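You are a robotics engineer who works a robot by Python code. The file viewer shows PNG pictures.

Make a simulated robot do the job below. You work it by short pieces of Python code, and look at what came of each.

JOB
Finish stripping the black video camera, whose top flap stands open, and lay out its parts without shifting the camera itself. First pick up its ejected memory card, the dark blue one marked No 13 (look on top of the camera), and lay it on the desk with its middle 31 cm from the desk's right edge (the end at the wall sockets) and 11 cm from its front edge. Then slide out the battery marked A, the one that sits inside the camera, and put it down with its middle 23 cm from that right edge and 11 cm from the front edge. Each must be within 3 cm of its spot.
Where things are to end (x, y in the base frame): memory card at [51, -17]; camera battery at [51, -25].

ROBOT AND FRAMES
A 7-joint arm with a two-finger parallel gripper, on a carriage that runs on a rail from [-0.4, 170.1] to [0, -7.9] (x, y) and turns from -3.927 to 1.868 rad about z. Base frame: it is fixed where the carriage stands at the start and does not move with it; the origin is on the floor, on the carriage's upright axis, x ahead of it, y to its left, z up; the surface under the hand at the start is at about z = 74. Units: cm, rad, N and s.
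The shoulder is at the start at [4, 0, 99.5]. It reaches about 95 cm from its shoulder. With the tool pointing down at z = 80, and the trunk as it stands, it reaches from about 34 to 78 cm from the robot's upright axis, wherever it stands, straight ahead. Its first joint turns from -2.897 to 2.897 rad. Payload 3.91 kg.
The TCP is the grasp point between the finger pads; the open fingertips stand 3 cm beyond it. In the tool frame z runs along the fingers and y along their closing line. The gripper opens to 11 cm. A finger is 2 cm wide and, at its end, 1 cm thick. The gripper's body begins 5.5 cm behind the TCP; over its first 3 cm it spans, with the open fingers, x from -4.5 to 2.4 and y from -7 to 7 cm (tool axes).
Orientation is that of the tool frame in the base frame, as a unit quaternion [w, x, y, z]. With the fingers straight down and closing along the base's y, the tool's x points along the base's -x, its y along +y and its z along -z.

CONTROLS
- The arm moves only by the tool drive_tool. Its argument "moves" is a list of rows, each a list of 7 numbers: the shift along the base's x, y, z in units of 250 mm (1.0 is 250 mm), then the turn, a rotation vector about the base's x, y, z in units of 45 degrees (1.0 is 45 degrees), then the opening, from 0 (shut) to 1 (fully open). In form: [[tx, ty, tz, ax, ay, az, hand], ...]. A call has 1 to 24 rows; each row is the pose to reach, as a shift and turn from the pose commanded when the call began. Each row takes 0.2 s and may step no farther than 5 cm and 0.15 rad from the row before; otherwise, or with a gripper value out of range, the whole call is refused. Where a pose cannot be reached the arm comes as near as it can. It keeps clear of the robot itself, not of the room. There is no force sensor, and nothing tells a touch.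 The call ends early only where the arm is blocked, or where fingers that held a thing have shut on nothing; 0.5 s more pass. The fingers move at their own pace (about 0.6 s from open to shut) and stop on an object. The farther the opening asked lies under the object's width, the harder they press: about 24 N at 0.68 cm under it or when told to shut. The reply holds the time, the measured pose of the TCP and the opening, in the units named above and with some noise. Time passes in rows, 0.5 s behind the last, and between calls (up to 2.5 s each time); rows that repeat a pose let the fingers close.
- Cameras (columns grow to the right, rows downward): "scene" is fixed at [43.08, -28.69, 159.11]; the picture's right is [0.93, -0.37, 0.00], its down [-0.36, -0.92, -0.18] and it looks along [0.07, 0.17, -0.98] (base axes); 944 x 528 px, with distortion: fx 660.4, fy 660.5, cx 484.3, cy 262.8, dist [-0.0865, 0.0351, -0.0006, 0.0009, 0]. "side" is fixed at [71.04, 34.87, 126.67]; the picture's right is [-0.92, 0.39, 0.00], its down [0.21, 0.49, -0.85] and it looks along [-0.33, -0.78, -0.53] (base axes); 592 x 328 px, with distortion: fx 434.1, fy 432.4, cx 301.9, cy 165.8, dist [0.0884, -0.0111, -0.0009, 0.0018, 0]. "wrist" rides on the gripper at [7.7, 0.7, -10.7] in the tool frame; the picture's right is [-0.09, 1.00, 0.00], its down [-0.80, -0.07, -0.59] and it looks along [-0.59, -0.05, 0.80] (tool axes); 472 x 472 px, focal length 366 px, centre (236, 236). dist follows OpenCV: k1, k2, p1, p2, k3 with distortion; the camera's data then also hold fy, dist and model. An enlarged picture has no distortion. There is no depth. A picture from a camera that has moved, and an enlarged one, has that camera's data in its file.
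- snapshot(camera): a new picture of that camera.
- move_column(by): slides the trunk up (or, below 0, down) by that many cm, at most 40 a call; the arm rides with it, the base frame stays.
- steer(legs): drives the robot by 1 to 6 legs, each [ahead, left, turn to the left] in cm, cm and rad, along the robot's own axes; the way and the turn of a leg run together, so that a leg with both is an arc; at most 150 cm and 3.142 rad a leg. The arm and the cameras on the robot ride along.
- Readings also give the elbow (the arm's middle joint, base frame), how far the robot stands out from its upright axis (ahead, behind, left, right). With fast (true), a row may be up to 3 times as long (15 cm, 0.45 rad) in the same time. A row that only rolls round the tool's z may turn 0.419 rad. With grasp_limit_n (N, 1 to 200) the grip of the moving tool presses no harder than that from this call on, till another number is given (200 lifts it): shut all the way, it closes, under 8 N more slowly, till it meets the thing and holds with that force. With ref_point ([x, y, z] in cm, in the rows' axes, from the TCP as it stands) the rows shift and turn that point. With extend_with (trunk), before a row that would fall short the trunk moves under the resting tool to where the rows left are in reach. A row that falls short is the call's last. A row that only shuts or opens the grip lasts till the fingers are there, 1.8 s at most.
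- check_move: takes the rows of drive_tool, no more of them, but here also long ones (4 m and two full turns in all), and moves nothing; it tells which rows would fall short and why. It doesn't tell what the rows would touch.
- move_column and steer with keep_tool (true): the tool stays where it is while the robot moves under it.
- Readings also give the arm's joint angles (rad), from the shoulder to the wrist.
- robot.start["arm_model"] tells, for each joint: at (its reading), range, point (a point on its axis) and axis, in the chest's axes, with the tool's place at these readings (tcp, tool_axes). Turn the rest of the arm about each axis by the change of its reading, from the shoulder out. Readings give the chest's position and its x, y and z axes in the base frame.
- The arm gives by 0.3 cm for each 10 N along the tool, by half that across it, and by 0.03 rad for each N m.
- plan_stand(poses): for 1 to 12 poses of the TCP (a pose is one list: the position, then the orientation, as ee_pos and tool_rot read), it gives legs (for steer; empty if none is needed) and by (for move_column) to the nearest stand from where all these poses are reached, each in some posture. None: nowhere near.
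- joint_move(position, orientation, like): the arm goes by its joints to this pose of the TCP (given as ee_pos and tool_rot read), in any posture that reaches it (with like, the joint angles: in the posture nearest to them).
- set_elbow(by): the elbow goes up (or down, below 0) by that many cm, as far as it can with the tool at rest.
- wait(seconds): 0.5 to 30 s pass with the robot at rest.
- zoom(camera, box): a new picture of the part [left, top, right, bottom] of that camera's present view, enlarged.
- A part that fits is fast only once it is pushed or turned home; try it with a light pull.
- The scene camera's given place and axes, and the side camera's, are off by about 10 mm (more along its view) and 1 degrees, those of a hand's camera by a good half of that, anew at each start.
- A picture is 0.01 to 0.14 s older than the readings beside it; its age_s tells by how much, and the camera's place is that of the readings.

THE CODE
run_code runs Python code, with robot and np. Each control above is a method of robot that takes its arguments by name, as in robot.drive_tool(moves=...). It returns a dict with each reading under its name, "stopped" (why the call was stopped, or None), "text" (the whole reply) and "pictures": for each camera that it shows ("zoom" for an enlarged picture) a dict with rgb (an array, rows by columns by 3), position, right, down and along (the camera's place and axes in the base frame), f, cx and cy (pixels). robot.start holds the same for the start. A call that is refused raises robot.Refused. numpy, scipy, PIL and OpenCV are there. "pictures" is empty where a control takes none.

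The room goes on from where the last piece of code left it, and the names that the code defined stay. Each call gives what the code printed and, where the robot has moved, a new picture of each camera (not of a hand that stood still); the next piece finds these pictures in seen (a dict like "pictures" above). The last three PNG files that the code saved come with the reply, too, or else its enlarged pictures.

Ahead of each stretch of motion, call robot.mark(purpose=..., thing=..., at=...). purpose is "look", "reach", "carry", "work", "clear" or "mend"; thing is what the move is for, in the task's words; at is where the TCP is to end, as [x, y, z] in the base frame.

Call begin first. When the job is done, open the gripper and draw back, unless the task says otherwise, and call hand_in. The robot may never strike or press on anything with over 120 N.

Request:
begin()

```text
The code runs in /workdir/runs/start0.
time_s: 0.0
ee_pos: [43.68, -2.38, 104.31]
tool_rot: [-0.001, 0.0, 1.0, -0.001]
opening: 10.98
joint angles: [0.04, 0.054, -0.019, 1.972, 0.002, 1.115, -0.059]
elbow: [9.79, -0.45, 137.21]
trunk travel left (down, up): [-44.0, 15.0]
robot x, y, heading: [0.16, 0.01, 0.003]
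stands out: [48.2, 20.9, 191.1, 28.9]
chest position: [0.02, 0.08, 99.46]
chest axes: [[1.0, 0.0, 0.0], [0.0, 1.0, 0.0], [0.0, 0.0, 1.0]]
at 0 s; pictures: scene, wrist, side
```

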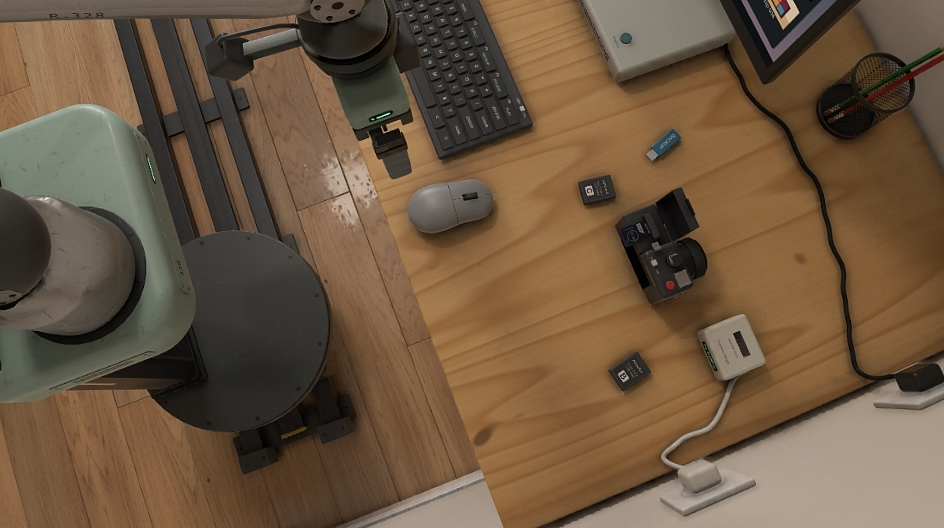

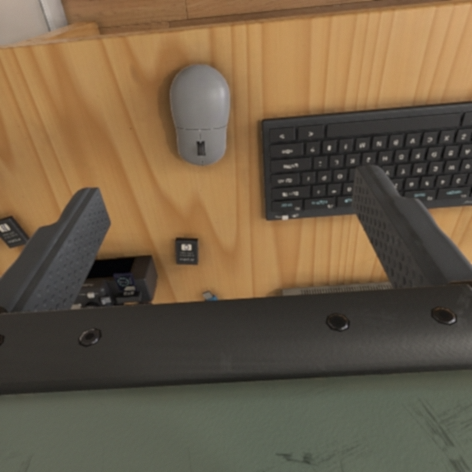

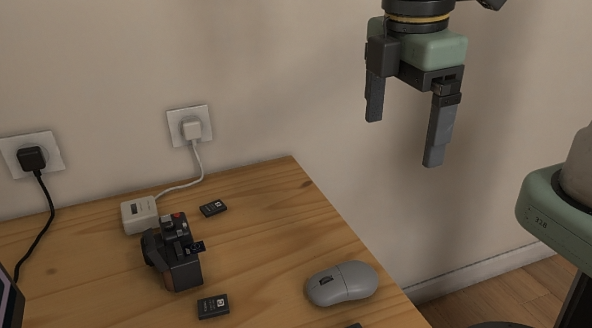

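```python
from PIL import Image
import json
print(robot.start.keys())
print(robot.start['arm_model'])
for k,v in robot.start['pictures'].items():
    print(k,{a:b for a,b in v.items() if a!='rgb'})
z1=robot.zoom(camera='scene',box=[590,170,730,320])
z2=robot.zoom(camera='side',box=[130,200,230,300])
z3=robot.zoom(camera='wrist',box=[60,230,180,330])
for z in (z1,z2,z3):
    print({a:b for a,b in z['pictures']['zoom'].items() if a!='rgb'}, z['pictures']['zoom']['rgb'].shape)
```

```text
dict_keys(['stopped', 'text', 'time_s', 'ee_pos', 'tool_rot', 'opening', 'joint angles', 'elbow', 'trunk travel left (down, up)', 'robot x, y, heading', 'stands out', 'chest position', 'chest axes', 'pictures', 'arm_model'])
{'at': [0.03962, 0.05341, -0.01972, 1.97292, 0.00122, 1.11544, -0.05969], 'range': [[-2.86234, 2.86234], [-1.46608, 2.05949], [-2.56563, 2.56563], [0.03491, 2.56563], [-2.86234, 2.86234], [-2.00713, 2.00713], [-3.00197, 3.00197]], 'point': [[4.0, 0.0, -16.0], [4.0, 0.0, 0.0], [4.61, -0.02, 11.38], [9.79, -0.3, 37.74], [21.78, -1.02, 36.07], [43.73, -2.33, 25.31], [43.73, -2.33, 18.31]], 'axis': [[0.0, 0.0, -1.0], [0.0396, 0.9992, 0.0], [0.0533, -0.0021, 0.9986], [0.0593, 0.9982, -0.0011], [0.8965, -0.0537, -0.4398], [0.0598, 0.9982, 0.0], [-0.0001, 0.0, -1.0]], 'slides': [False, False, False, False, False, False, False], 'tcp': [43.72, -2.33, 4.81], 'tool_axes': [[-1.0, 0.0001, 0.0001], [0.0001, 1.0, 0.0], [-0.0001, 0.0, -1.0]]}
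scene {'position': array([ 43.08, -28.69, 159.11]), 'right': array([ 0.9307, -0.3659,  0.    ]), 'down': array([-0.3599, -0.9155, -0.1799]), 'along': array([ 0.0658,  0.1675, -0.9837]), 'f': 660.4, 'cx': 484.3, 'cy': 262.8, 'fy': 660.5, 'dist': array([-0.0865,  0.0351, -0.0006,  0.0009,  0.    ]), 'model': 'radial', 'age_s': 0.032}
wrist {'position': array([ 35.89,  -1.72, 115.14]), 'right': array([8.600e-02, 9.963e-01, 4.000e-04]), 'down': array([ 0.8007, -0.0693,  0.5949]), 'along': array([ 0.5927, -0.0509, -0.8037]), 'f': 365.9, 'cx': 236.0, 'cy': 236.0, 'age_s': 0.036}
side {'position': array([ 71.04,  34.87, 126.67]), 'right': array([-0.9223,  0.3865,  0.    ]), 'down': array([ 0.2066,  0.4931, -0.8451]), 'along': array([-0.3266, -0.7794, -0.5346]), 'f': 434.1, 'cx': 301.9, 'cy': 165.8, 'fy': 432.4, 'dist': array([ 0.0884, -0.0111, -0.0009,  0.0018,  0.    ]), 'model': 'radial', 'age_s': 0.03}
{'position': array([ 43.08, -28.69, 159.11]), 'right': array([ 0.9307, -0.3659,  0.    ]), 'down': array([-0.3599, -0.9155, -0.1799]), 'along': array([ 0.0658,  0.1675, -0.9837]), 'f': 2274.7, 'cx': -138.7, 'cy': 323.4, 'age_s': 0.032} (523, 944, 3)
{'position': array([ 71.04,  34.87, 126.67]), 'right': array([-0.9223,  0.3865,  0.    ]), 'down': array([ 0.2066,  0.4931, -0.8451]), 'along': array([-0.3266, -0.7794, -0.5346]), 'f': 1432.1, 'cx': 693.8, 'cy': -112.2, 'age_s': 0.03} (328, 592, 3)
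{'position': array([ 35.89,  -1.72, 115.14]), 'right': array([8.600e-02, 9.963e-01, 4.000e-04]), 'down': array([ 0.8007, -0.0693,  0.5949]), 'along': array([ 0.5927, -0.0509, -0.8037]), 'f': 1439.2, 'cx': 692.3, 'cy': 62.9, 'age_s': 0.036} (472, 472, 3)
at 0 s; pictures: 002_zoom.png, 003_zoom.png, 004_zoom.png
```

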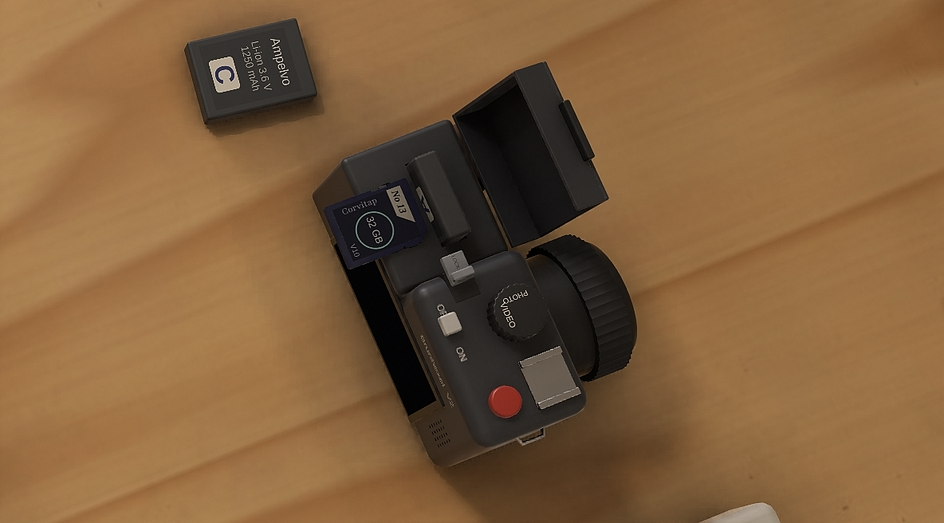

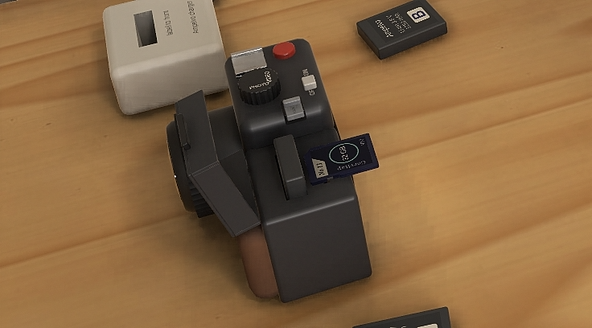

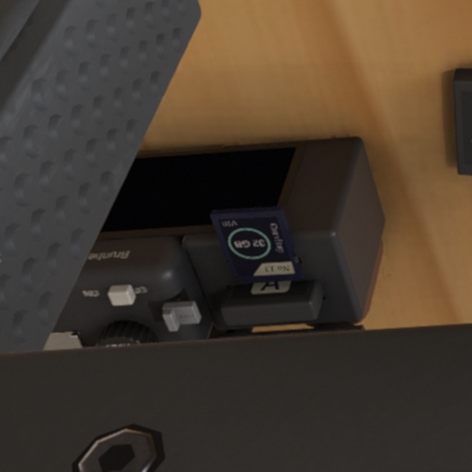

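```python
def Z(cam,box,name):
    z=robot.zoom(camera=cam,box=box)['pictures']['zoom']
    Image.fromarray(z['rgb']).save(name+'.png')
    print(name,{a:b for a,b in z.items() if a!='rgb'}, z['rgb'].shape)
    return z
zs=Z('scene',[560,190,720,279],'zs')
zd=Z('side',[138,225,237,280],'zd')
zw=Z('wrist',[85,250,165,330],'zw')
im=Image.fromarray(zd['rgb']).resize((1184,656),Image.LANCZOS); im.save('zd.png')
im=Image.fromarray(zw['rgb']).resize((944,944),Image.LANCZOS); im.save('zw.png')
```

```text
zs {'position': array([ 43.08, -28.69, 159.11]), 'right': array([ 0.9307, -0.3659,  0.    ]), 'down': array([-0.3599, -0.9155, -0.1799]), 'along': array([ 0.0658,  0.1675, -0.9837]), 'f': 3836.8, 'cx': -440.2, 'cy': 427.2, 'age_s': 0.032} (523, 944, 3)
zd {'position': array([ 71.04,  34.87, 126.67]), 'right': array([-0.9223,  0.3865,  0.    ]), 'down': array([ 0.2066,  0.4931, -0.8451]), 'along': array([-0.3266, -0.7794, -0.5346]), 'f': 2585.7, 'cx': 970.8, 'cy': -350.3, 'age_s': 0.03} (328, 592, 3)
zw {'position': array([ 35.89,  -1.72, 115.14]), 'right': array([8.600e-02, 9.963e-01, 4.000e-04]), 'down': array([ 0.8007, -0.0693,  0.5949]), 'along': array([ 0.5927, -0.0509, -0.8037]), 'f': 2158.8, 'cx': 890.9, 'cy': -82.6, 'age_s': 0.036} (472, 472, 3)
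at 0 s; pictures: zs.png, zd.png, zw.png
```

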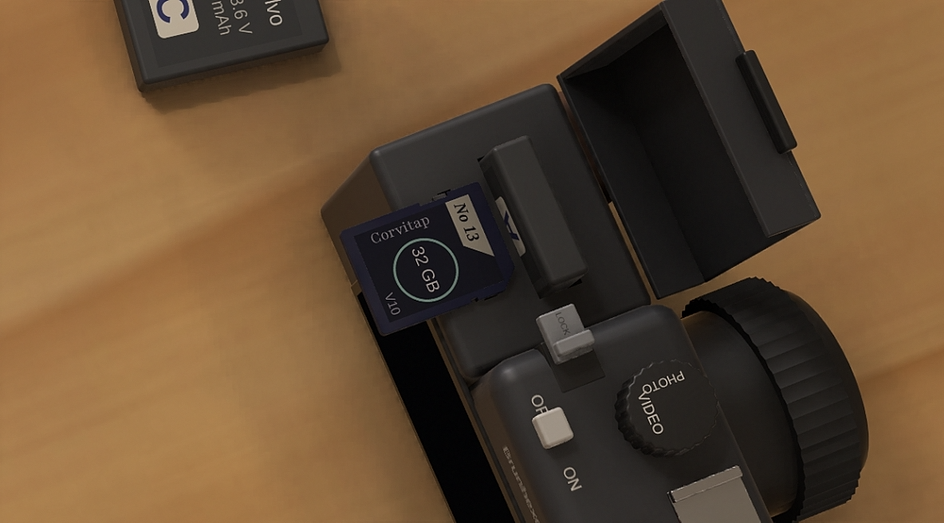

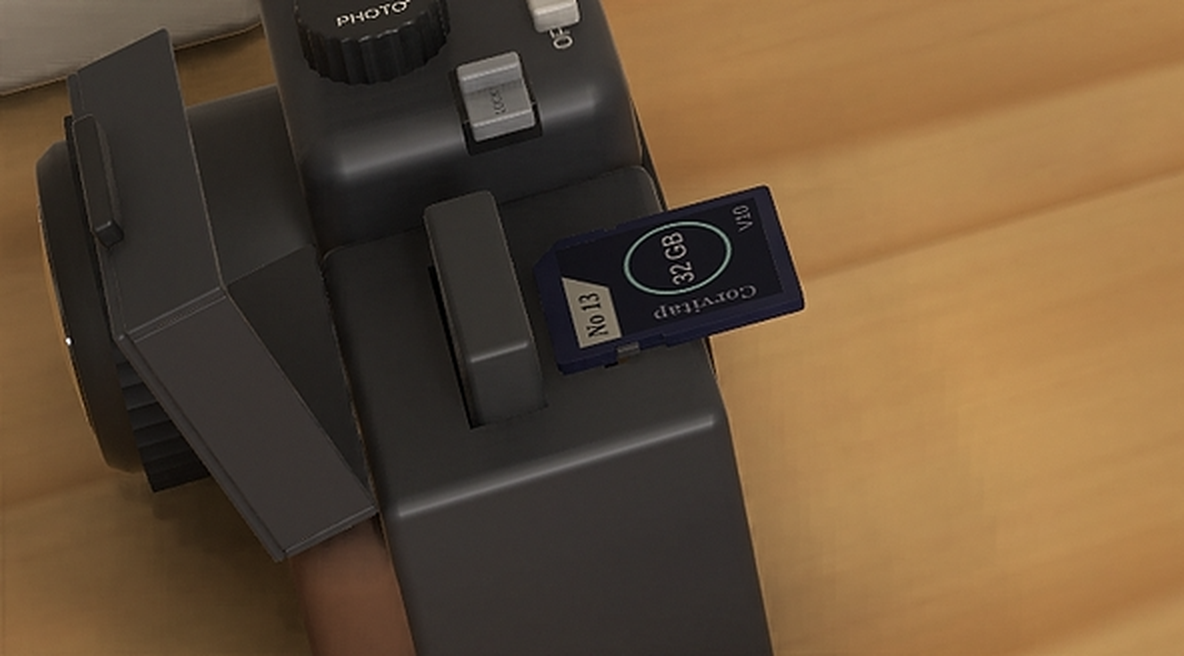

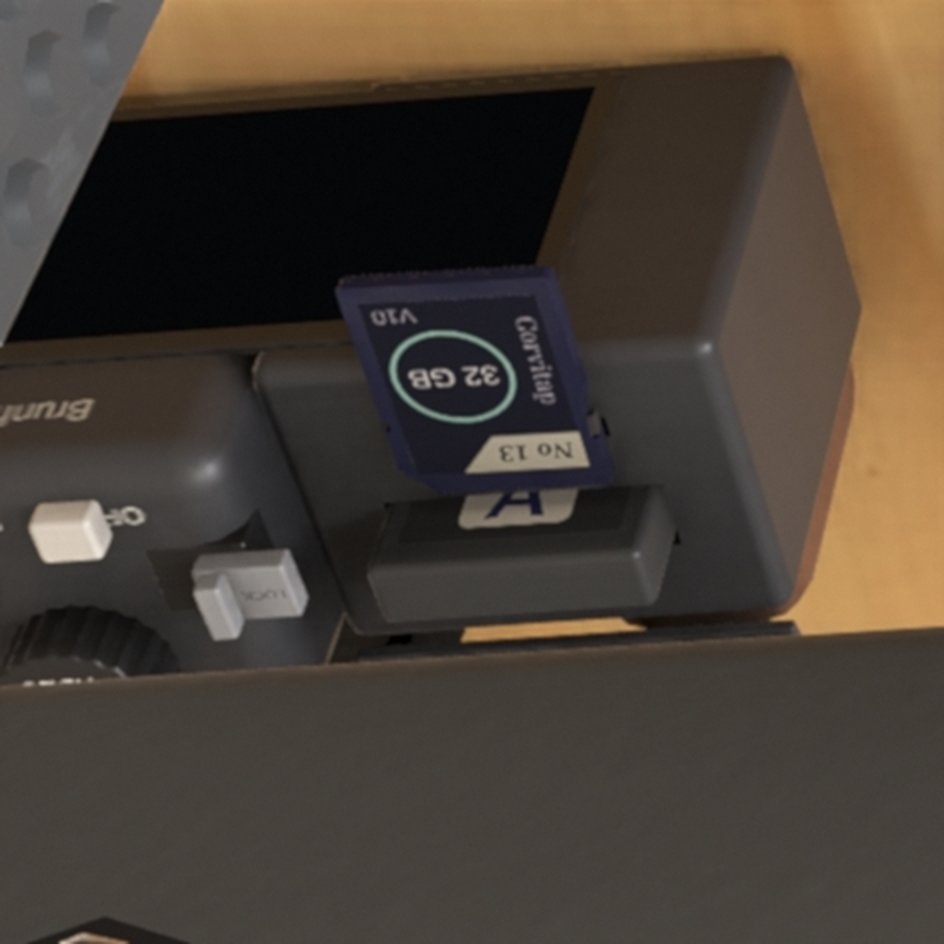

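```python
import cv2
from scipy.spatial.transform import Rotation as Rot
def ray(c,u,v):
    if 'dist' in c and c.get('dist') is not None:
        K=np.array([[c['f'],0,c['cx']],[0,c.get('fy',c['f']),c['cy']],[0,0,1]])
        x,y=cv2.undistortPoints(np.array([[[u,v]]],float),K,np.array(c['dist']))[0,0]
    else:
        x=(u-c['cx'])/c['f'];y=(v-c['cy'])/c['f']
    d=x*np.array(c['right'])+y*np.array(c['down'])+np.array(c['along'])
    return np.array(c['position'],float),d/np.linalg.norm(d)
def tri(obs):
    A=np.zeros((3,3));b=np.zeros(3);R=[]
    for c,u,v in obs:
        o,d=ray(c,u,v);M=np.eye(3)-np.outer(d,d);A+=M;b+=M@o;R.append((o,M))
    p=np.linalg.solve(A,b)
    return p.round(2),[round(float(np.linalg.norm(M@(p-o))),2) for o,M in R]
def onz(c,u,v,z):
    o,d=ray(c,u,v);return (o+d*(z-o[2])/d[2]).round(2)
def proj(c,p):
    q=np.array(p)-c['position'];x=q@c['right'];y=q@c['down'];w=q@c['along']
    if 'dist' in c:
        K=np.array([[c['f'],0,c['cx']],[0,c.get('fy',c['f']),c['cy']],[0,0,1]])
        return cv2.projectPoints(np.array([[x,y,w]]),np.zeros(3),np.zeros(3),K,np.array(c['dist']))[0][0,0]
    return np.array([c['cx']+c['f']*x/w,c['cy']+c['f']*y/w])
pts={'cV10':((383,336),(770,186),(337,284)),
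'cCorv':((341,232),(804,303),(553,270)),
'cNo':((479,181),(561,369),(614,480)),
'circ':((425,270),(678,258),(452,377)),
'cam back+y top':((374,155),(714,419),(706,347)),
'bat +y back':((493,149),(528,343),(637,555)),
'bat -y back':((553,289),(492,192),(372,573)),
'bat +y front':((526,137),(471,359),(653,603)),
'bat -y front':((585,275),(425,207),(386,620)),
}
for k,(a,b,c) in pts.items():
    o=[(zs,*a),(zd,b[0]/2,b[1]/2),(zw,c[0]/2,c[1]/2)]
    print(k,tri(o),tri(o[:2]),tri(o[1:]),tri(o[::2]))
S=robot.start['pictures']
print('desk edges')
for uv in [(484,472),(440,360),(400,258),(555,518),(860,385)]: print(onz(S['scene'],*uv,74))
for uv in [(292,155),(415,310),(100,200)]: print(onz(S['side'],*uv,74))
for uv in [(10,47),(200,27),(440,3)]: print(onz(S['wrist'],*uv,74))
```

```text
cV10 (array([ 65.51, -19.63,  80.13]), [0.34, 0.62, 0.76]) (array([ 65.35, -19.66,  79.34]), [0.05, 0.05]) (array([ 65.63, -19.46,  80.3 ]), [0.66, 0.66]) (array([ 65.07, -19.69,  81.37]), [0.3, 0.3])
cCorv (array([ 65.57, -17.26,  80.09]), [0.31, 0.61, 0.75]) (array([ 65.42, -17.25,  79.33]), [0.05, 0.05]) (array([ 65.7 , -17.13,  80.23]), [0.66, 0.66]) (array([ 65.11, -17.37,  81.36]), [0.26, 0.26])
cNo (array([ 68.71, -17.33,  80.1 ]), [0.28, 0.66, 0.78]) (array([ 68.6 , -17.29,  79.31]), [0.08, 0.08]) (array([ 68.83, -17.22,  80.21]), [0.7, 0.7]) (array([ 68.18, -17.45,  81.42]), [0.23, 0.23])
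circ (array([ 66.9 , -18.68,  80.19]), [0.34, 0.63, 0.78]) (array([ 66.76, -18.68,  79.38]), [0.03, 0.03]) (array([ 67.05, -18.56,  80.31]), [0.69, 0.69]) (array([ 66.37, -18.76,  81.52]), [0.28, 0.28])
cam back+y top (array([ 67.02, -15.95,  79.82]), [0.35, 0.64, 0.8]) (array([ 66.88, -15.91,  79.01]), [0.03, 0.03]) (array([ 67.19, -15.85,  79.93]), [0.7, 0.7]) (array([ 66.44, -16.08,  81.24]), [0.27, 0.27])
bat +y back (array([ 69.01, -16.94,  81.  ]), [0.31, 0.63, 0.78]) (array([ 68.91, -16.9 ,  80.21]), [0.04, 0.04]) (array([ 69.16, -16.87,  81.08]), [0.69, 0.69]) (array([ 68.43, -17.06,  82.33]), [0.23, 0.23])
bat -y back (array([ 69.  , -20.05,  80.94]), [0.37, 0.65, 0.8]) (array([ 68.87, -20.12,  80.08]), [0.06, 0.06]) (array([ 69.1 , -19.81,  81.16]), [0.69, 0.69]) (array([ 68.51, -20.12,  82.16]), [0.34, 0.34])
bat +y front (array([ 69.75, -16.94,  81.  ]), [0.3, 0.65, 0.79]) (array([ 69.65, -16.91,  80.2 ]), [0.06, 0.06]) (array([ 69.88, -16.84,  81.11]), [0.7, 0.7]) (array([ 69.17, -17.07,  82.33]), [0.24, 0.24])
bat -y front (array([ 69.78, -20.07,  80.94]), [0.39, 0.62, 0.79]) (array([ 69.68, -20.11,  80.1 ]), [0.0, 0.0]) (array([ 69.94, -19.92,  81.08]), [0.68, 0.68]) (array([ 69.2 , -20.12,  82.24]), [0.31, 0.31])
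desk edges
[ 39.01 -38.9   74.  ]
[ 38.87 -23.89  74.  ]
[38.7  -9.55 74.  ]
[ 45.15 -47.33  74.  ]
[ 88.32 -47.13  74.  ]
[ 39.17 -47.24  74.  ]
[38.94  1.26 74.  ]
[ 80.84 -45.64  74.  ]
[ 40.55 -25.06  74.  ]
[40.45 -5.65 74.  ]
[40.44 17.37 74.  ]
at 0 s; pictures: none, as the robot has not moved
```

```python
def mosaic(cam,n=4):
    base=robot.snapshot(camera=cam); c=base['pictures'][cam]
    H,W=c['rgb'].shape[:2]
    F=c['f']*n; CX=c['cx']*n; CY=c['cy']*n
    can=np.zeros((H*n,W*n,3),np.uint8)
    tw,th=W/n,H/n
    xs=np.linspace(0,W-tw,n+1); ys=np.linspace(0,H-th,n+1)
    for x in xs:
        for y in ys:
            z=robot.zoom(camera=cam,box=[float(x),float(y),float(x+tw),float(y+th)])['pictures']['zoom']
            s=F/z['f']
            # pixel centres at +0.5
            M=np.array([[s,0,CX-s*z['cx']+0.5*s-0.5],[0,s,CY-s*z['cy']+0.5*s-0.5]])
            w=cv2.warpAffine(z['rgb'],M,(W*n,H*n),flags=cv2.INTER_CUBIC)
            m=cv2.warpAffine(np.pad(np.ones((z['rgb'].shape[0]-6,z['rgb'].shape[1]-6),np.uint8),3),M,(W*n,H*n),flags=cv2.INTER_NEAREST)
            can[m>0]=w[m>0]
    out={k:c[k] for k in ('position','right','down','along')}
    out.update(f=F,cx=CX,cy=CY,rgb=can,info={k:v for k,v in base.items() if k!='pictures'})
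    return out
W0=mosaic('wrist',4); D0=mosaic('side',3); S0=mosaic('scene',2)
print(W0['info'])
Image.fromarray(W0['rgb']).save('W0.png');Image.fromarray(D0['rgb']).save('D0.png');Image.fromarray(S0['rgb']).save('S0.png')
```

```text
{'stopped': None, 'text': 'taken', 'taken': ''}
at 0 s; pictures: W0.png, D0.png, S0.png
```

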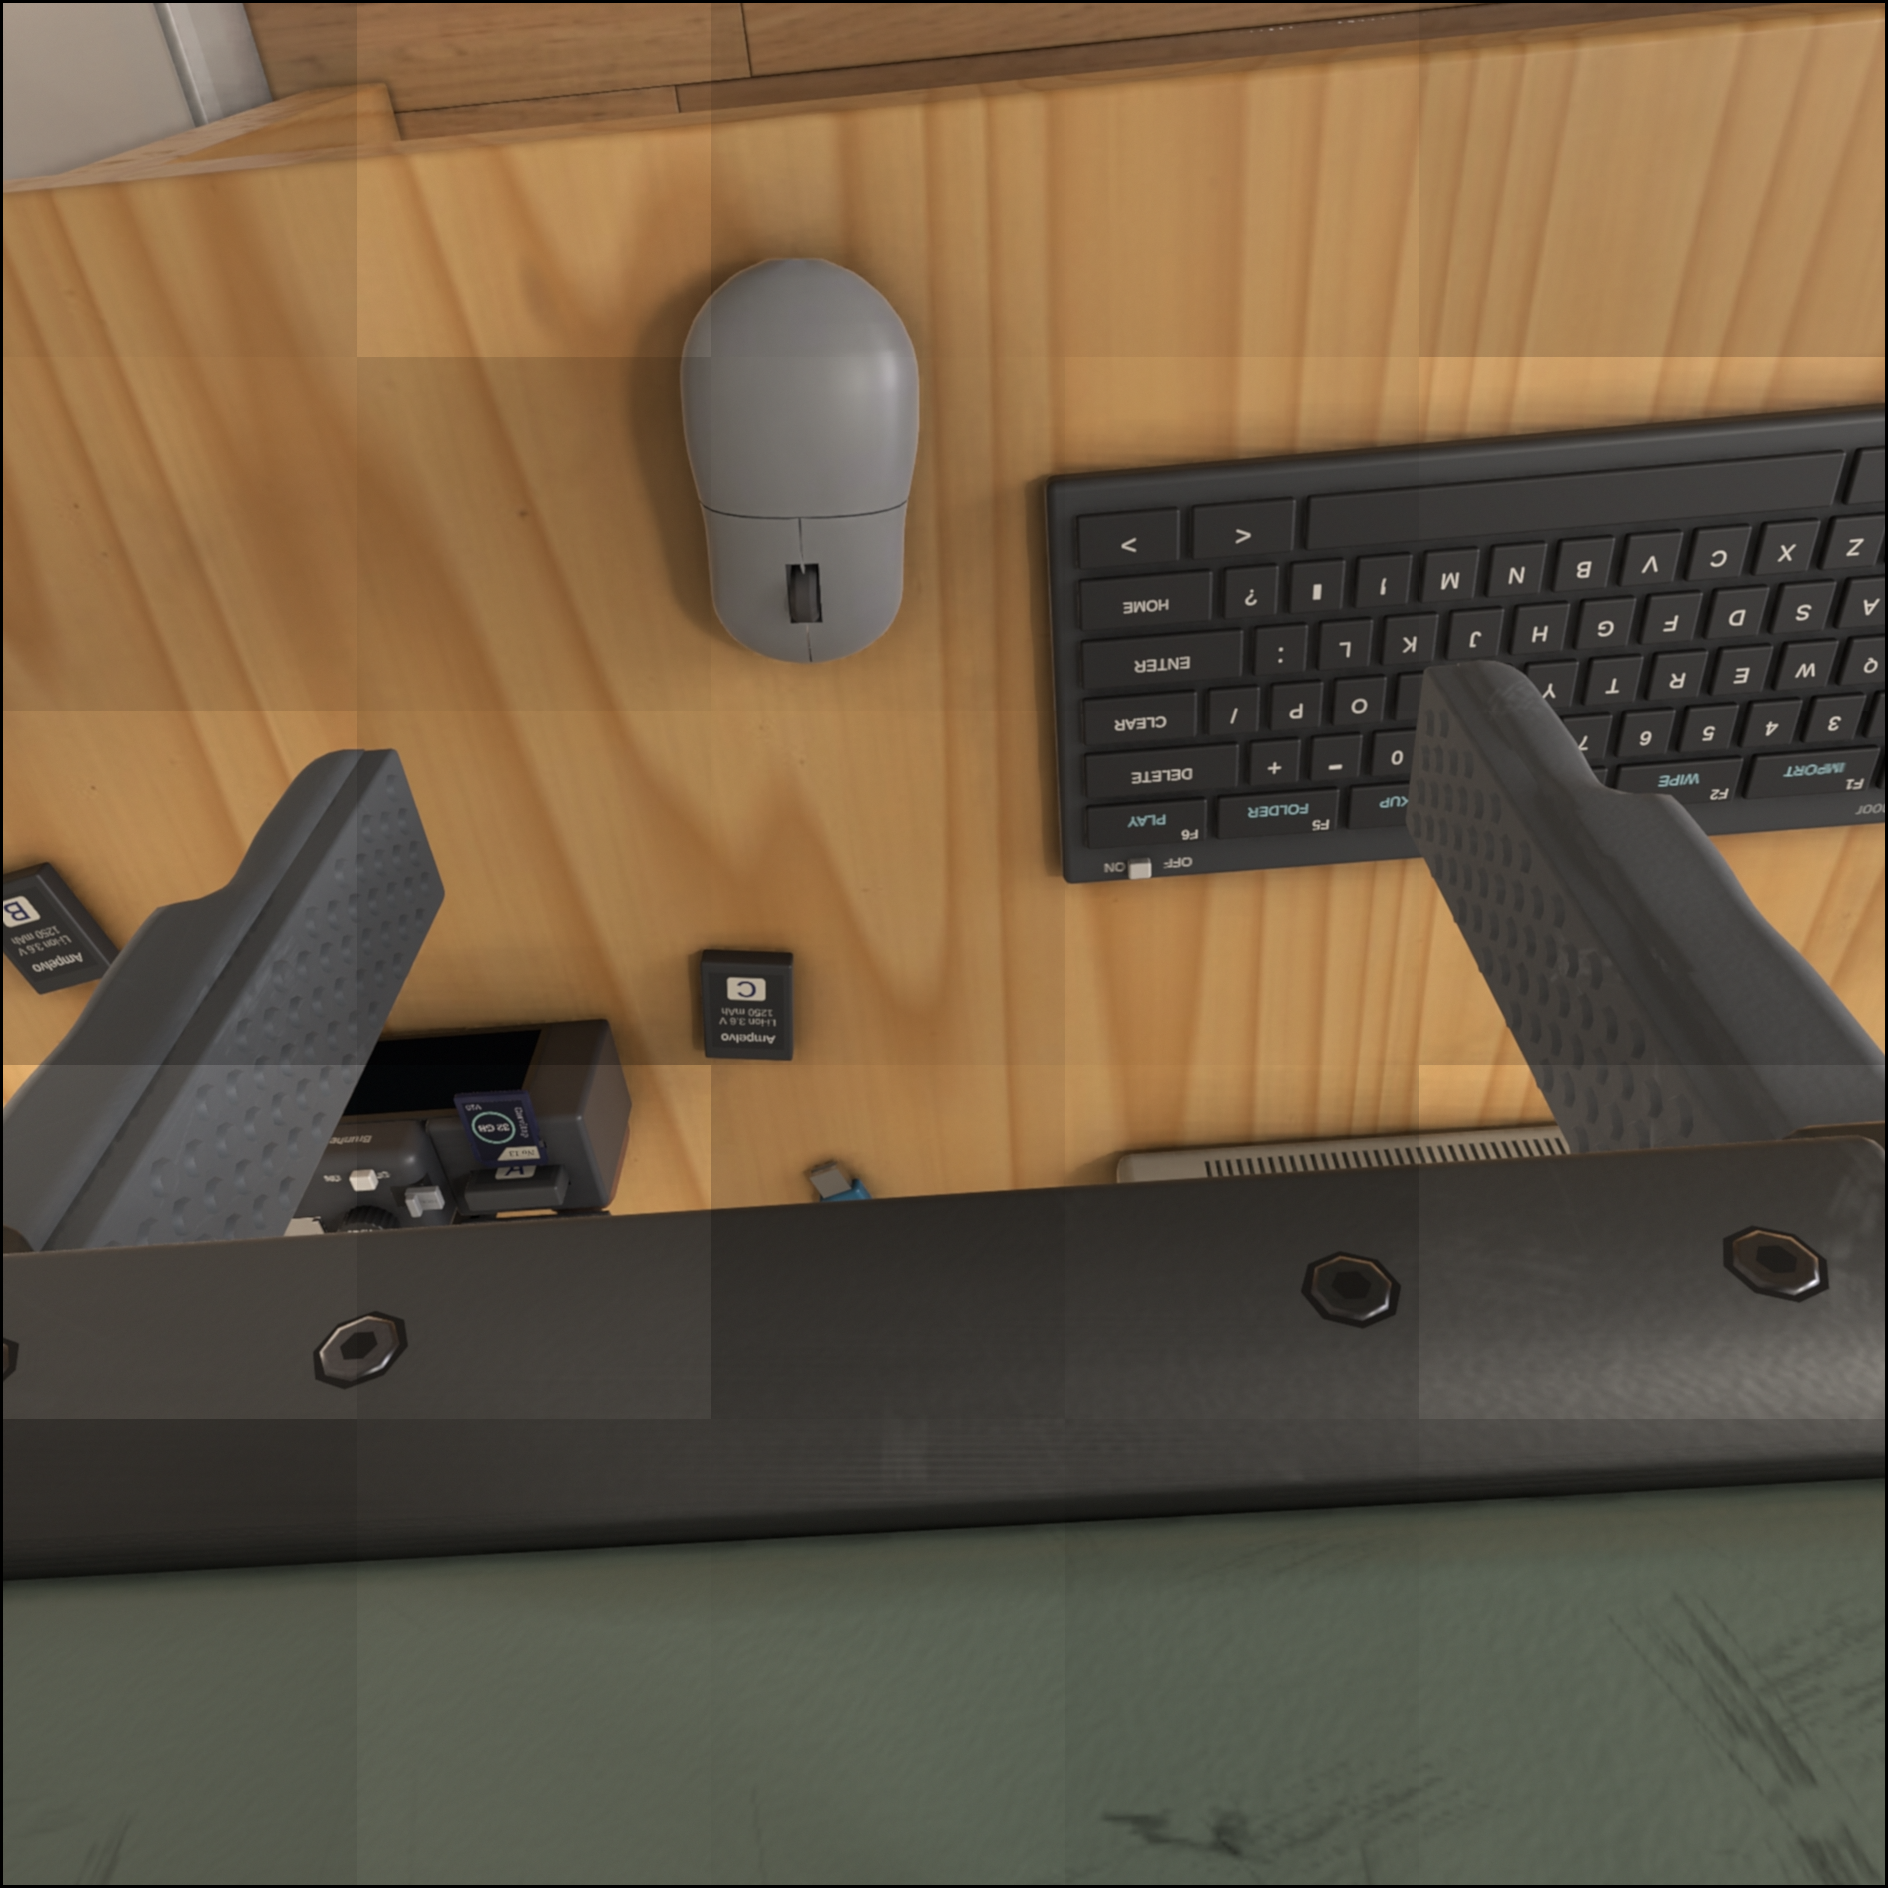

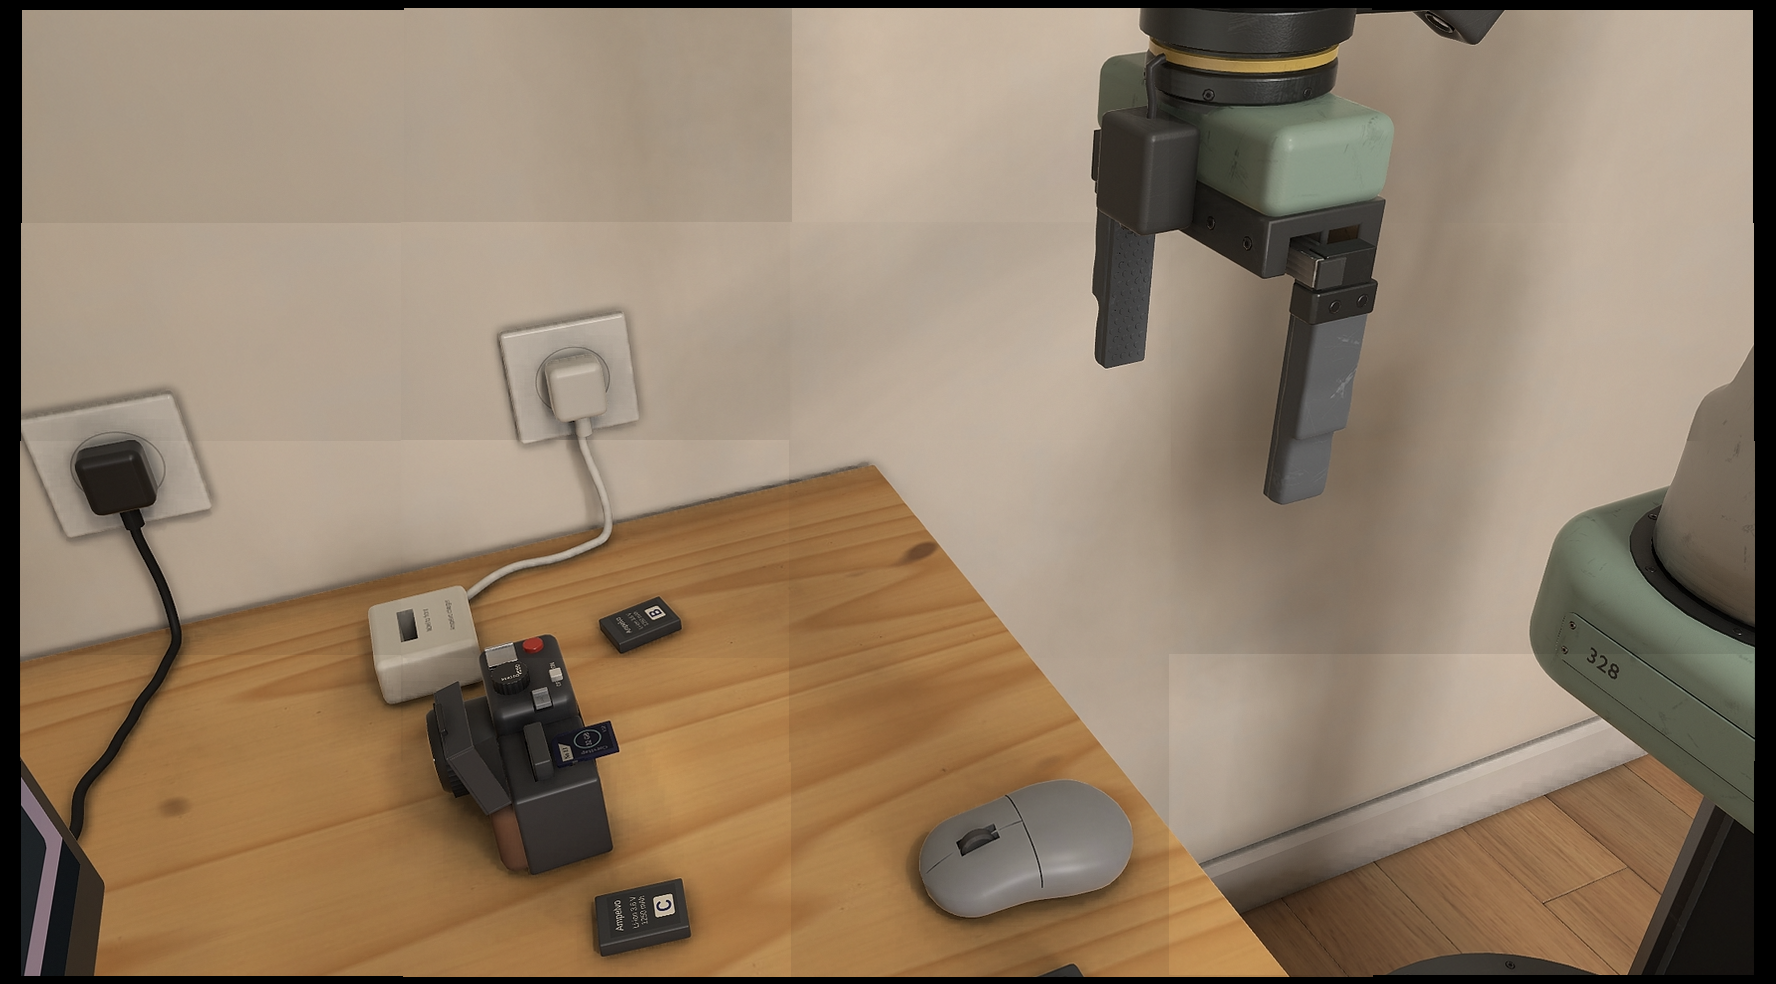

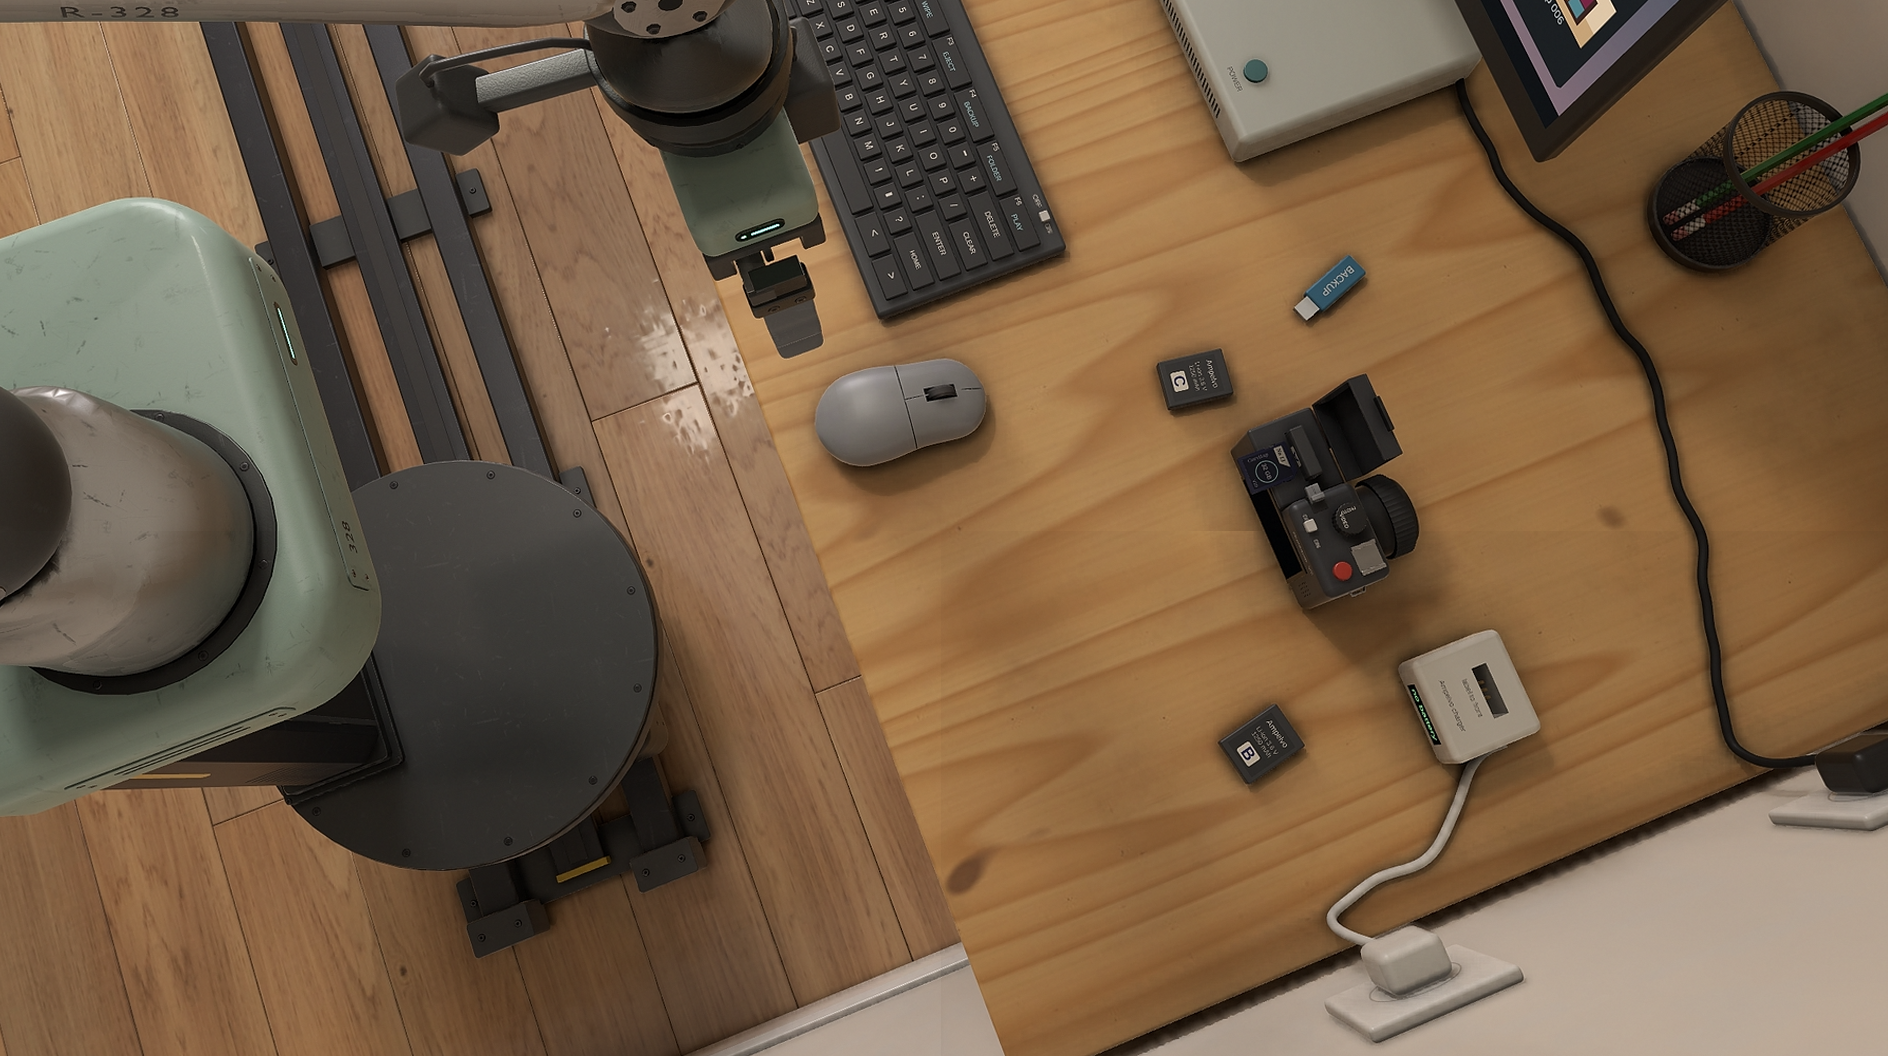

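```python
from scipy.optimize import least_squares
def q2R(q): return Rot.from_quat([q[1],q[2],q[3],q[0]]).as_matrix()
poses={0:(np.array(robot.start['ee_pos'],float),q2R(robot.start['tool_rot']),robot.start['opening'])}
def camR(c): 
    M=np.array([c['right'],c['down'],c['along']]).T
    U,_,V=np.linalg.svd(M);return U@V
p0,R0,_=poses[0]
print('hand-eye',R0.T@(W0['position']-p0)); 
HE_t=np.array([7.7,0.7,-10.7]); HE_t=R0.T@(W0['position']-p0); HE_R=R0.T@camR(W0)
print(HE_R.T)
OBS=[] # (kind,pose,picture,name,u,v,sigma_px)
def add(kind,pose,c,d,s=1.5,k=1):
    for n,(u,v) in d.items(): OBS.append((kind,pose,c,n,u/k,v/k,s/k))
add('scene',0,zs,{k:v[0] for k,v in pts.items() if k[0]=='c'},4)
add('side',0,zd,{k:v[1] for k,v in pts.items() if k[0]=='c'},5,2)
add('wrist',0,zw,{k:v[2] for k,v in pts.items() if k[0]=='c'},5,2)
add('wrist',0,W0,{'F-+':(396,750),'F--':(445,893),'F++':(1424,670),'F+-':(1406,820),'C':(746,989),'B':(17,911),'mouse':(800,518),'kb':(1140,870),'sw':(361,1181),'d_dot':(523,514)},2.5)
add('side',0,D0,{'F--':(1107,368),'F-+':(1144,360),'C':(664,905),'B':(655,612),'mouse':(1021,820),'sw':(556,673),'red':(533,644),'d_k1':(921,551),'d_k2':(174,806),'d_dot':(943,771),'s1':(624,313),'s2':(500,334)},1.5)
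add('scene',0,S0,{'C':(1179,381),'B':(1248,754),'mouse':(905,399),'kb':(1045,215),'sw':(1311,524),'red':(1343,571),'d_k1':(965,874),'d_k2':(1611,517),'d_dot':(959,528),'s1':(1372,1038),'s2':(1522,975)},1.5)
def BA(verbose=True):
    names=sorted({o[3] for o in OBS if o[3][0]!='F'})
    names=[n for n in names if sum(o[3]==n for o in OBS)>1]
    P0=np.array([tri([(o[2],o[4],o[5]) for o in OBS if o[3]==n])[0] for n in names])
    pk=sorted(poses); npz=len(pk)
    def unpack(x):
        T={k:(poses[k][0]+x[21+6*i:24+6*i],Rot.from_rotvec(x[24+6*i:27+6*i]).as_matrix()@poses[k][1],poses[k][2]) for i,k in enumerate(pk)}
        C={'scene':(S0['position']+x[0:3],Rot.from_rotvec(x[3:6]).as_matrix()@camR(S0)),
           'side':(D0['position']+x[6:9],Rot.from_rotvec(x[9:12]).as_matrix()@camR(D0)),
           'he':(HE_t+x[12:15],Rot.from_rotvec(x[15:18]).as_matrix()@HE_R)}
        return T,C,dict(zip(names,x[21+6*npz:].reshape(-1,3)))
    def res(x,rep=False):
        T,C,P=unpack(x);r=[]
        for kind,k,c,n,u,v,s in OBS:
            p,R,op=T[k]
            if n[0]=='F': X=p+R@np.array([x[18]*(1 if n[2]=='+' else -1),(op/2+x[20])*(1 if n[1]=='+' else -1),3.0])
            elif n in P: X=P[n]
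            else: continue
            o,M=(p+R@C['he'][0],R@C['he'][1]) if kind=='wrist' else C[kind]
            q=M.T@(X-o);e=np.array([c['cx']+c['f']*q[0]/q[2]-u,c['cy']+c['f']*q[1]/q[2]-v])/s
            if rep and np.abs(e).max()>1.8: print('  res',kind,k,n,e.round(1))
            r+=list(e)
        r+=list(x[0:3]/1.0)+list(x[3:6]/0.015)+list(x[6:9]/1.0)+list(x[9:12]/0.015)+list(x[12:15]/0.5)+list(x[15:18]/0.008)+[(x[18]-0.95)/0.1,(x[19]-74)/0.4,x[20]/0.05]
        for i in range(npz): r+=list(x[21+6*i:24+6*i]/0.04)+list(x[24+6*i:27+6*i]/0.002)
        for n in names:
            if n.startswith('d_'): r.append((P[n][2]-x[19])/0.02)
        return np.array(r)
    x0=np.r_[np.zeros(18),0.95,74,0,np.zeros(6*npz),P0.ravel()]
    s=least_squares(res,x0,loss='soft_l1',f_scale=2,x_scale='jac')
    T,C,P=unpack(s.x); sd=np.sqrt(np.diag(np.linalg.inv(s.jac.T@s.jac)))
    if verbose:
        res(s.x,True);print('cost',s.cost);np.set_printoptions(suppress=True)
        print('scene',s.x[:6].round(3),'\nside',s.x[6:12].round(3),'\nhe',s.x[12:18].round(3),'\nw,desk,op',s.x[18:21].round(3),sd[18:21].round(2))
        for i,k in enumerate(pk): print('pose',k,T[k][0].round(2),s.x[21+6*i:27+6*i].round(3))
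        for i,n in enumerate(names): print(n,P[n].round(2),sd[21+6*npz+3*i:24+6*npz+3*i].round(2))
    return T,C,P
T,C,P=BA()
```

```text
hand-eye [  7.8116457    0.6383543  -10.81569671]
[[-0.08599291  0.99629255 -0.00252385]
 [-0.79958037 -0.07052494 -0.59640377]
 [-0.59437063 -0.04926848  0.80268062]]
cost 5.6085557148987215
scene [-0.07   0.289 -0.731 -0.006 -0.015  0.003] 
side [ 0.564 -0.09  -0.193 -0.006 -0.014 -0.005] 
he [ 0.223  0.282 -0.249 -0.007  0.009 -0.003] 
w,desk,op [ 0.927 73.961  0.006] [0.02 0.28 0.04]
pose 0 [ 43.68  -2.38 104.31] [-0.001 -0.     0.002  0.     0.     0.   ]
B [ 60.87 -34.47  74.83] [0.24 0.37 0.31]
C [ 66.25 -10.65  74.87] [0.24 0.23 0.29]
cCorv [ 66.39 -17.44  79.43] [0.23 0.24 0.24]
cNo [ 69.55 -17.49  79.48] [0.26 0.25 0.25]
cV10 [ 66.32 -19.83  79.48] [0.24 0.26 0.24]
cam back+y top [ 67.87 -16.11  79.17] [0.24 0.24 0.25]
circ [ 67.73 -18.88  79.55] [0.24 0.25 0.24]
d_dot [ 49.29 -14.44  73.96] [0.16 0.21 0.28]
d_k1 [ 41.72 -34.9   73.96] [0.2  0.36 0.28]
d_k2 [ 89.43 -29.17  73.96] [0.44 0.4  0.28]
kb [62.18  3.04 75.38] [0.28 0.21 0.41]
mouse [48.78 -6.1  77.76] [0.14 0.16 0.25]
red [ 69.11 -26.25  80.92] [0.26 0.31 0.25]
s1 [ 57.86 -48.34  89.84] [0.25 0.43 0.28]
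s2 [ 66.11 -48.36  89.89] [0.28 0.44 0.28]
sw [ 68.39 -23.03  81.05] [0.25 0.28 0.24]
at 0 s; pictures: none, as the robot has not moved
```

```python
from scipy.interpolate import CubicSpline, PchipInterpolator
RD=np.diag([-1.,1,-1])
cmd={'p':np.array([43.70,-2.34,104.29]),'R':RD.copy(),'g':11.0}
def rows_to(ps,Rs,gs):
    return [list(map(float,np.r_[(p-cmd['p'])/25,Rot.from_matrix(R@cmd['R'].T).as_rotvec()/(np.pi/4),np.clip(g/11,0,1)])) for p,R,g in zip(ps,Rs,gs)]
def bez(cp,t):
    cp=[np.array(c,float) for c in cp]
    while len(cp)>1: cp=[(1-t)*a+t*b for a,b in zip(cp,cp[1:])]
    return cp[0]
def path(ctrl,n,R=None,g=None,rwin=(0,1),gwin=(0,0.8)):
    R=cmd['R'] if R is None else R; g=cmd['g'] if g is None else g
    cp=[cmd['p']]+list(ctrl)
    tt=np.linspace(0,1,400);B=np.array([bez(cp,t) for t in tt]);L=np.r_[0,np.cumsum(np.linalg.norm(np.diff(B,axis=0),axis=1))]
    rv=Rot.from_matrix(R@cmd['R'].T).as_rotvec()
    sm=lambda u:(lambda v:v*v*(3-2*v))(np.clip(u,0,1))
    ps=[];Rs=[];gs=[]
    for i in range(1,n+1):
        u=i/n
        ps.append(np.array([np.interp(sm(u)*L[-1],L,B[:,j]) for j in range(3)]))
        Rs.append(Rot.from_rotvec(rv*sm((u-rwin[0])/(rwin[1]-rwin[0]))).as_matrix()@cmd['R'])
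        gs.append(cmd['g']+(g-cmd['g'])*np.clip((u-gwin[0])/(gwin[1]-gwin[0]),0,1))
    return ps,Rs,gs
def run(pl,**kw):
    global last
    last=robot.drive_tool(moves=rows_to(*pl),**kw)
    cmd.update(p=pl[0][-1].copy(),R=pl[1][-1].copy(),g=pl[2][-1])
    print(last['text']);print('stopped',last['stopped'],'cmd',cmd['p'].round(2))
    return last
def reg(k): poses[k]=(np.array(last['ee_pos'],float),q2R(last['tool_rot']),last['opening'])
pl=path([[60,-14.5,101],[66.4,-18.6,94],[66.4,-18.6,86.5]],13,g=4.2)
ck=robot.check_move(moves=rows_to(*pl));print(ck['text'])
Rb=Rot.from_rotvec([0,0,-np.pi/2]).as_matrix()@RD
print(robot.check_move(moves=rows_to([np.array(p) for p in ([66.4,-18.6,82],[51,-17,77],[70.3,-18.6,88],[70.3,-18.6,82.3],[70.3,-18.6,88],[51,-25,80])],[RD,RD,Rb,Rb,Rb,Rb],[4]*6))['text'])
robot.mark(purpose='reach',thing='memory card No 13',at=[66.4,-18.6,82.1])
run(pl);reg(1)
W1=mosaic('wrist',4)
Image.fromarray(W1['rgb'][300:1300,400:1500]).save('W1.png')
D1=Z('side',[110,170,260,290],'D1');Image.fromarray(D1['rgb']).resize((1776,984),Image.LANCZOS).save('D1.png')
S1=Z('scene',[560,150,760,300],'S1')
```

```text
every row is in reach
every row is in reach
time_s: 3.0
ee_pos: [66.41, -18.43, 86.45]
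tool_rot: [-0.001, -0.001, 1.0, -0.001]
opening: 4.2
joint angles: [0.251, 0.883, -0.068, 1.185, 0.059, 1.077, -0.325]
elbow: [34.74, -8.07, 120.84]
joints allow a turn about the tool's z of: [3.665, -3.142]
trunk travel left (down, up): [-44.0, 15.0]
robot x, y, heading: [0.16, 0.01, 0.003]
stands out: [71.7, 20.9, 191.1, 28.9]
chest position: [0.03, 0.08, 99.46]
chest axes: [[1.0, 0.0, -0.0001], [0.0, 1.0, 0.0], [0.0001, 0.0, 1.0]]
stopped None cmd [ 66.4 -18.6  86.5]
D1 {'position': array([ 71.04,  34.87, 126.67]), 'right': array([-0.9223,  0.3865,  0.    ]), 'down': array([ 0.2066,  0.4931, -0.8451]), 'along': array([-0.3266, -0.7794, -0.5346]), 'f': 1191.0, 'cx': 612.6, 'cy': -11.6, 'age_s': 0.038} (328, 592, 3)
S1 {'position': array([ 43.08, -28.69, 159.11]), 'right': array([ 0.9307, -0.3659,  0.    ]), 'down': array([-0.3599, -0.9155, -0.1799]), 'along': array([ 0.0658,  0.1675, -0.9837]), 'f': 2268.2, 'cx': -138.9, 'cy': 393.1, 'age_s': 0.04} (523, 944, 3)
at 3 s; pictures: scene, wrist, side, W1.png, D1.png, S1.png
```

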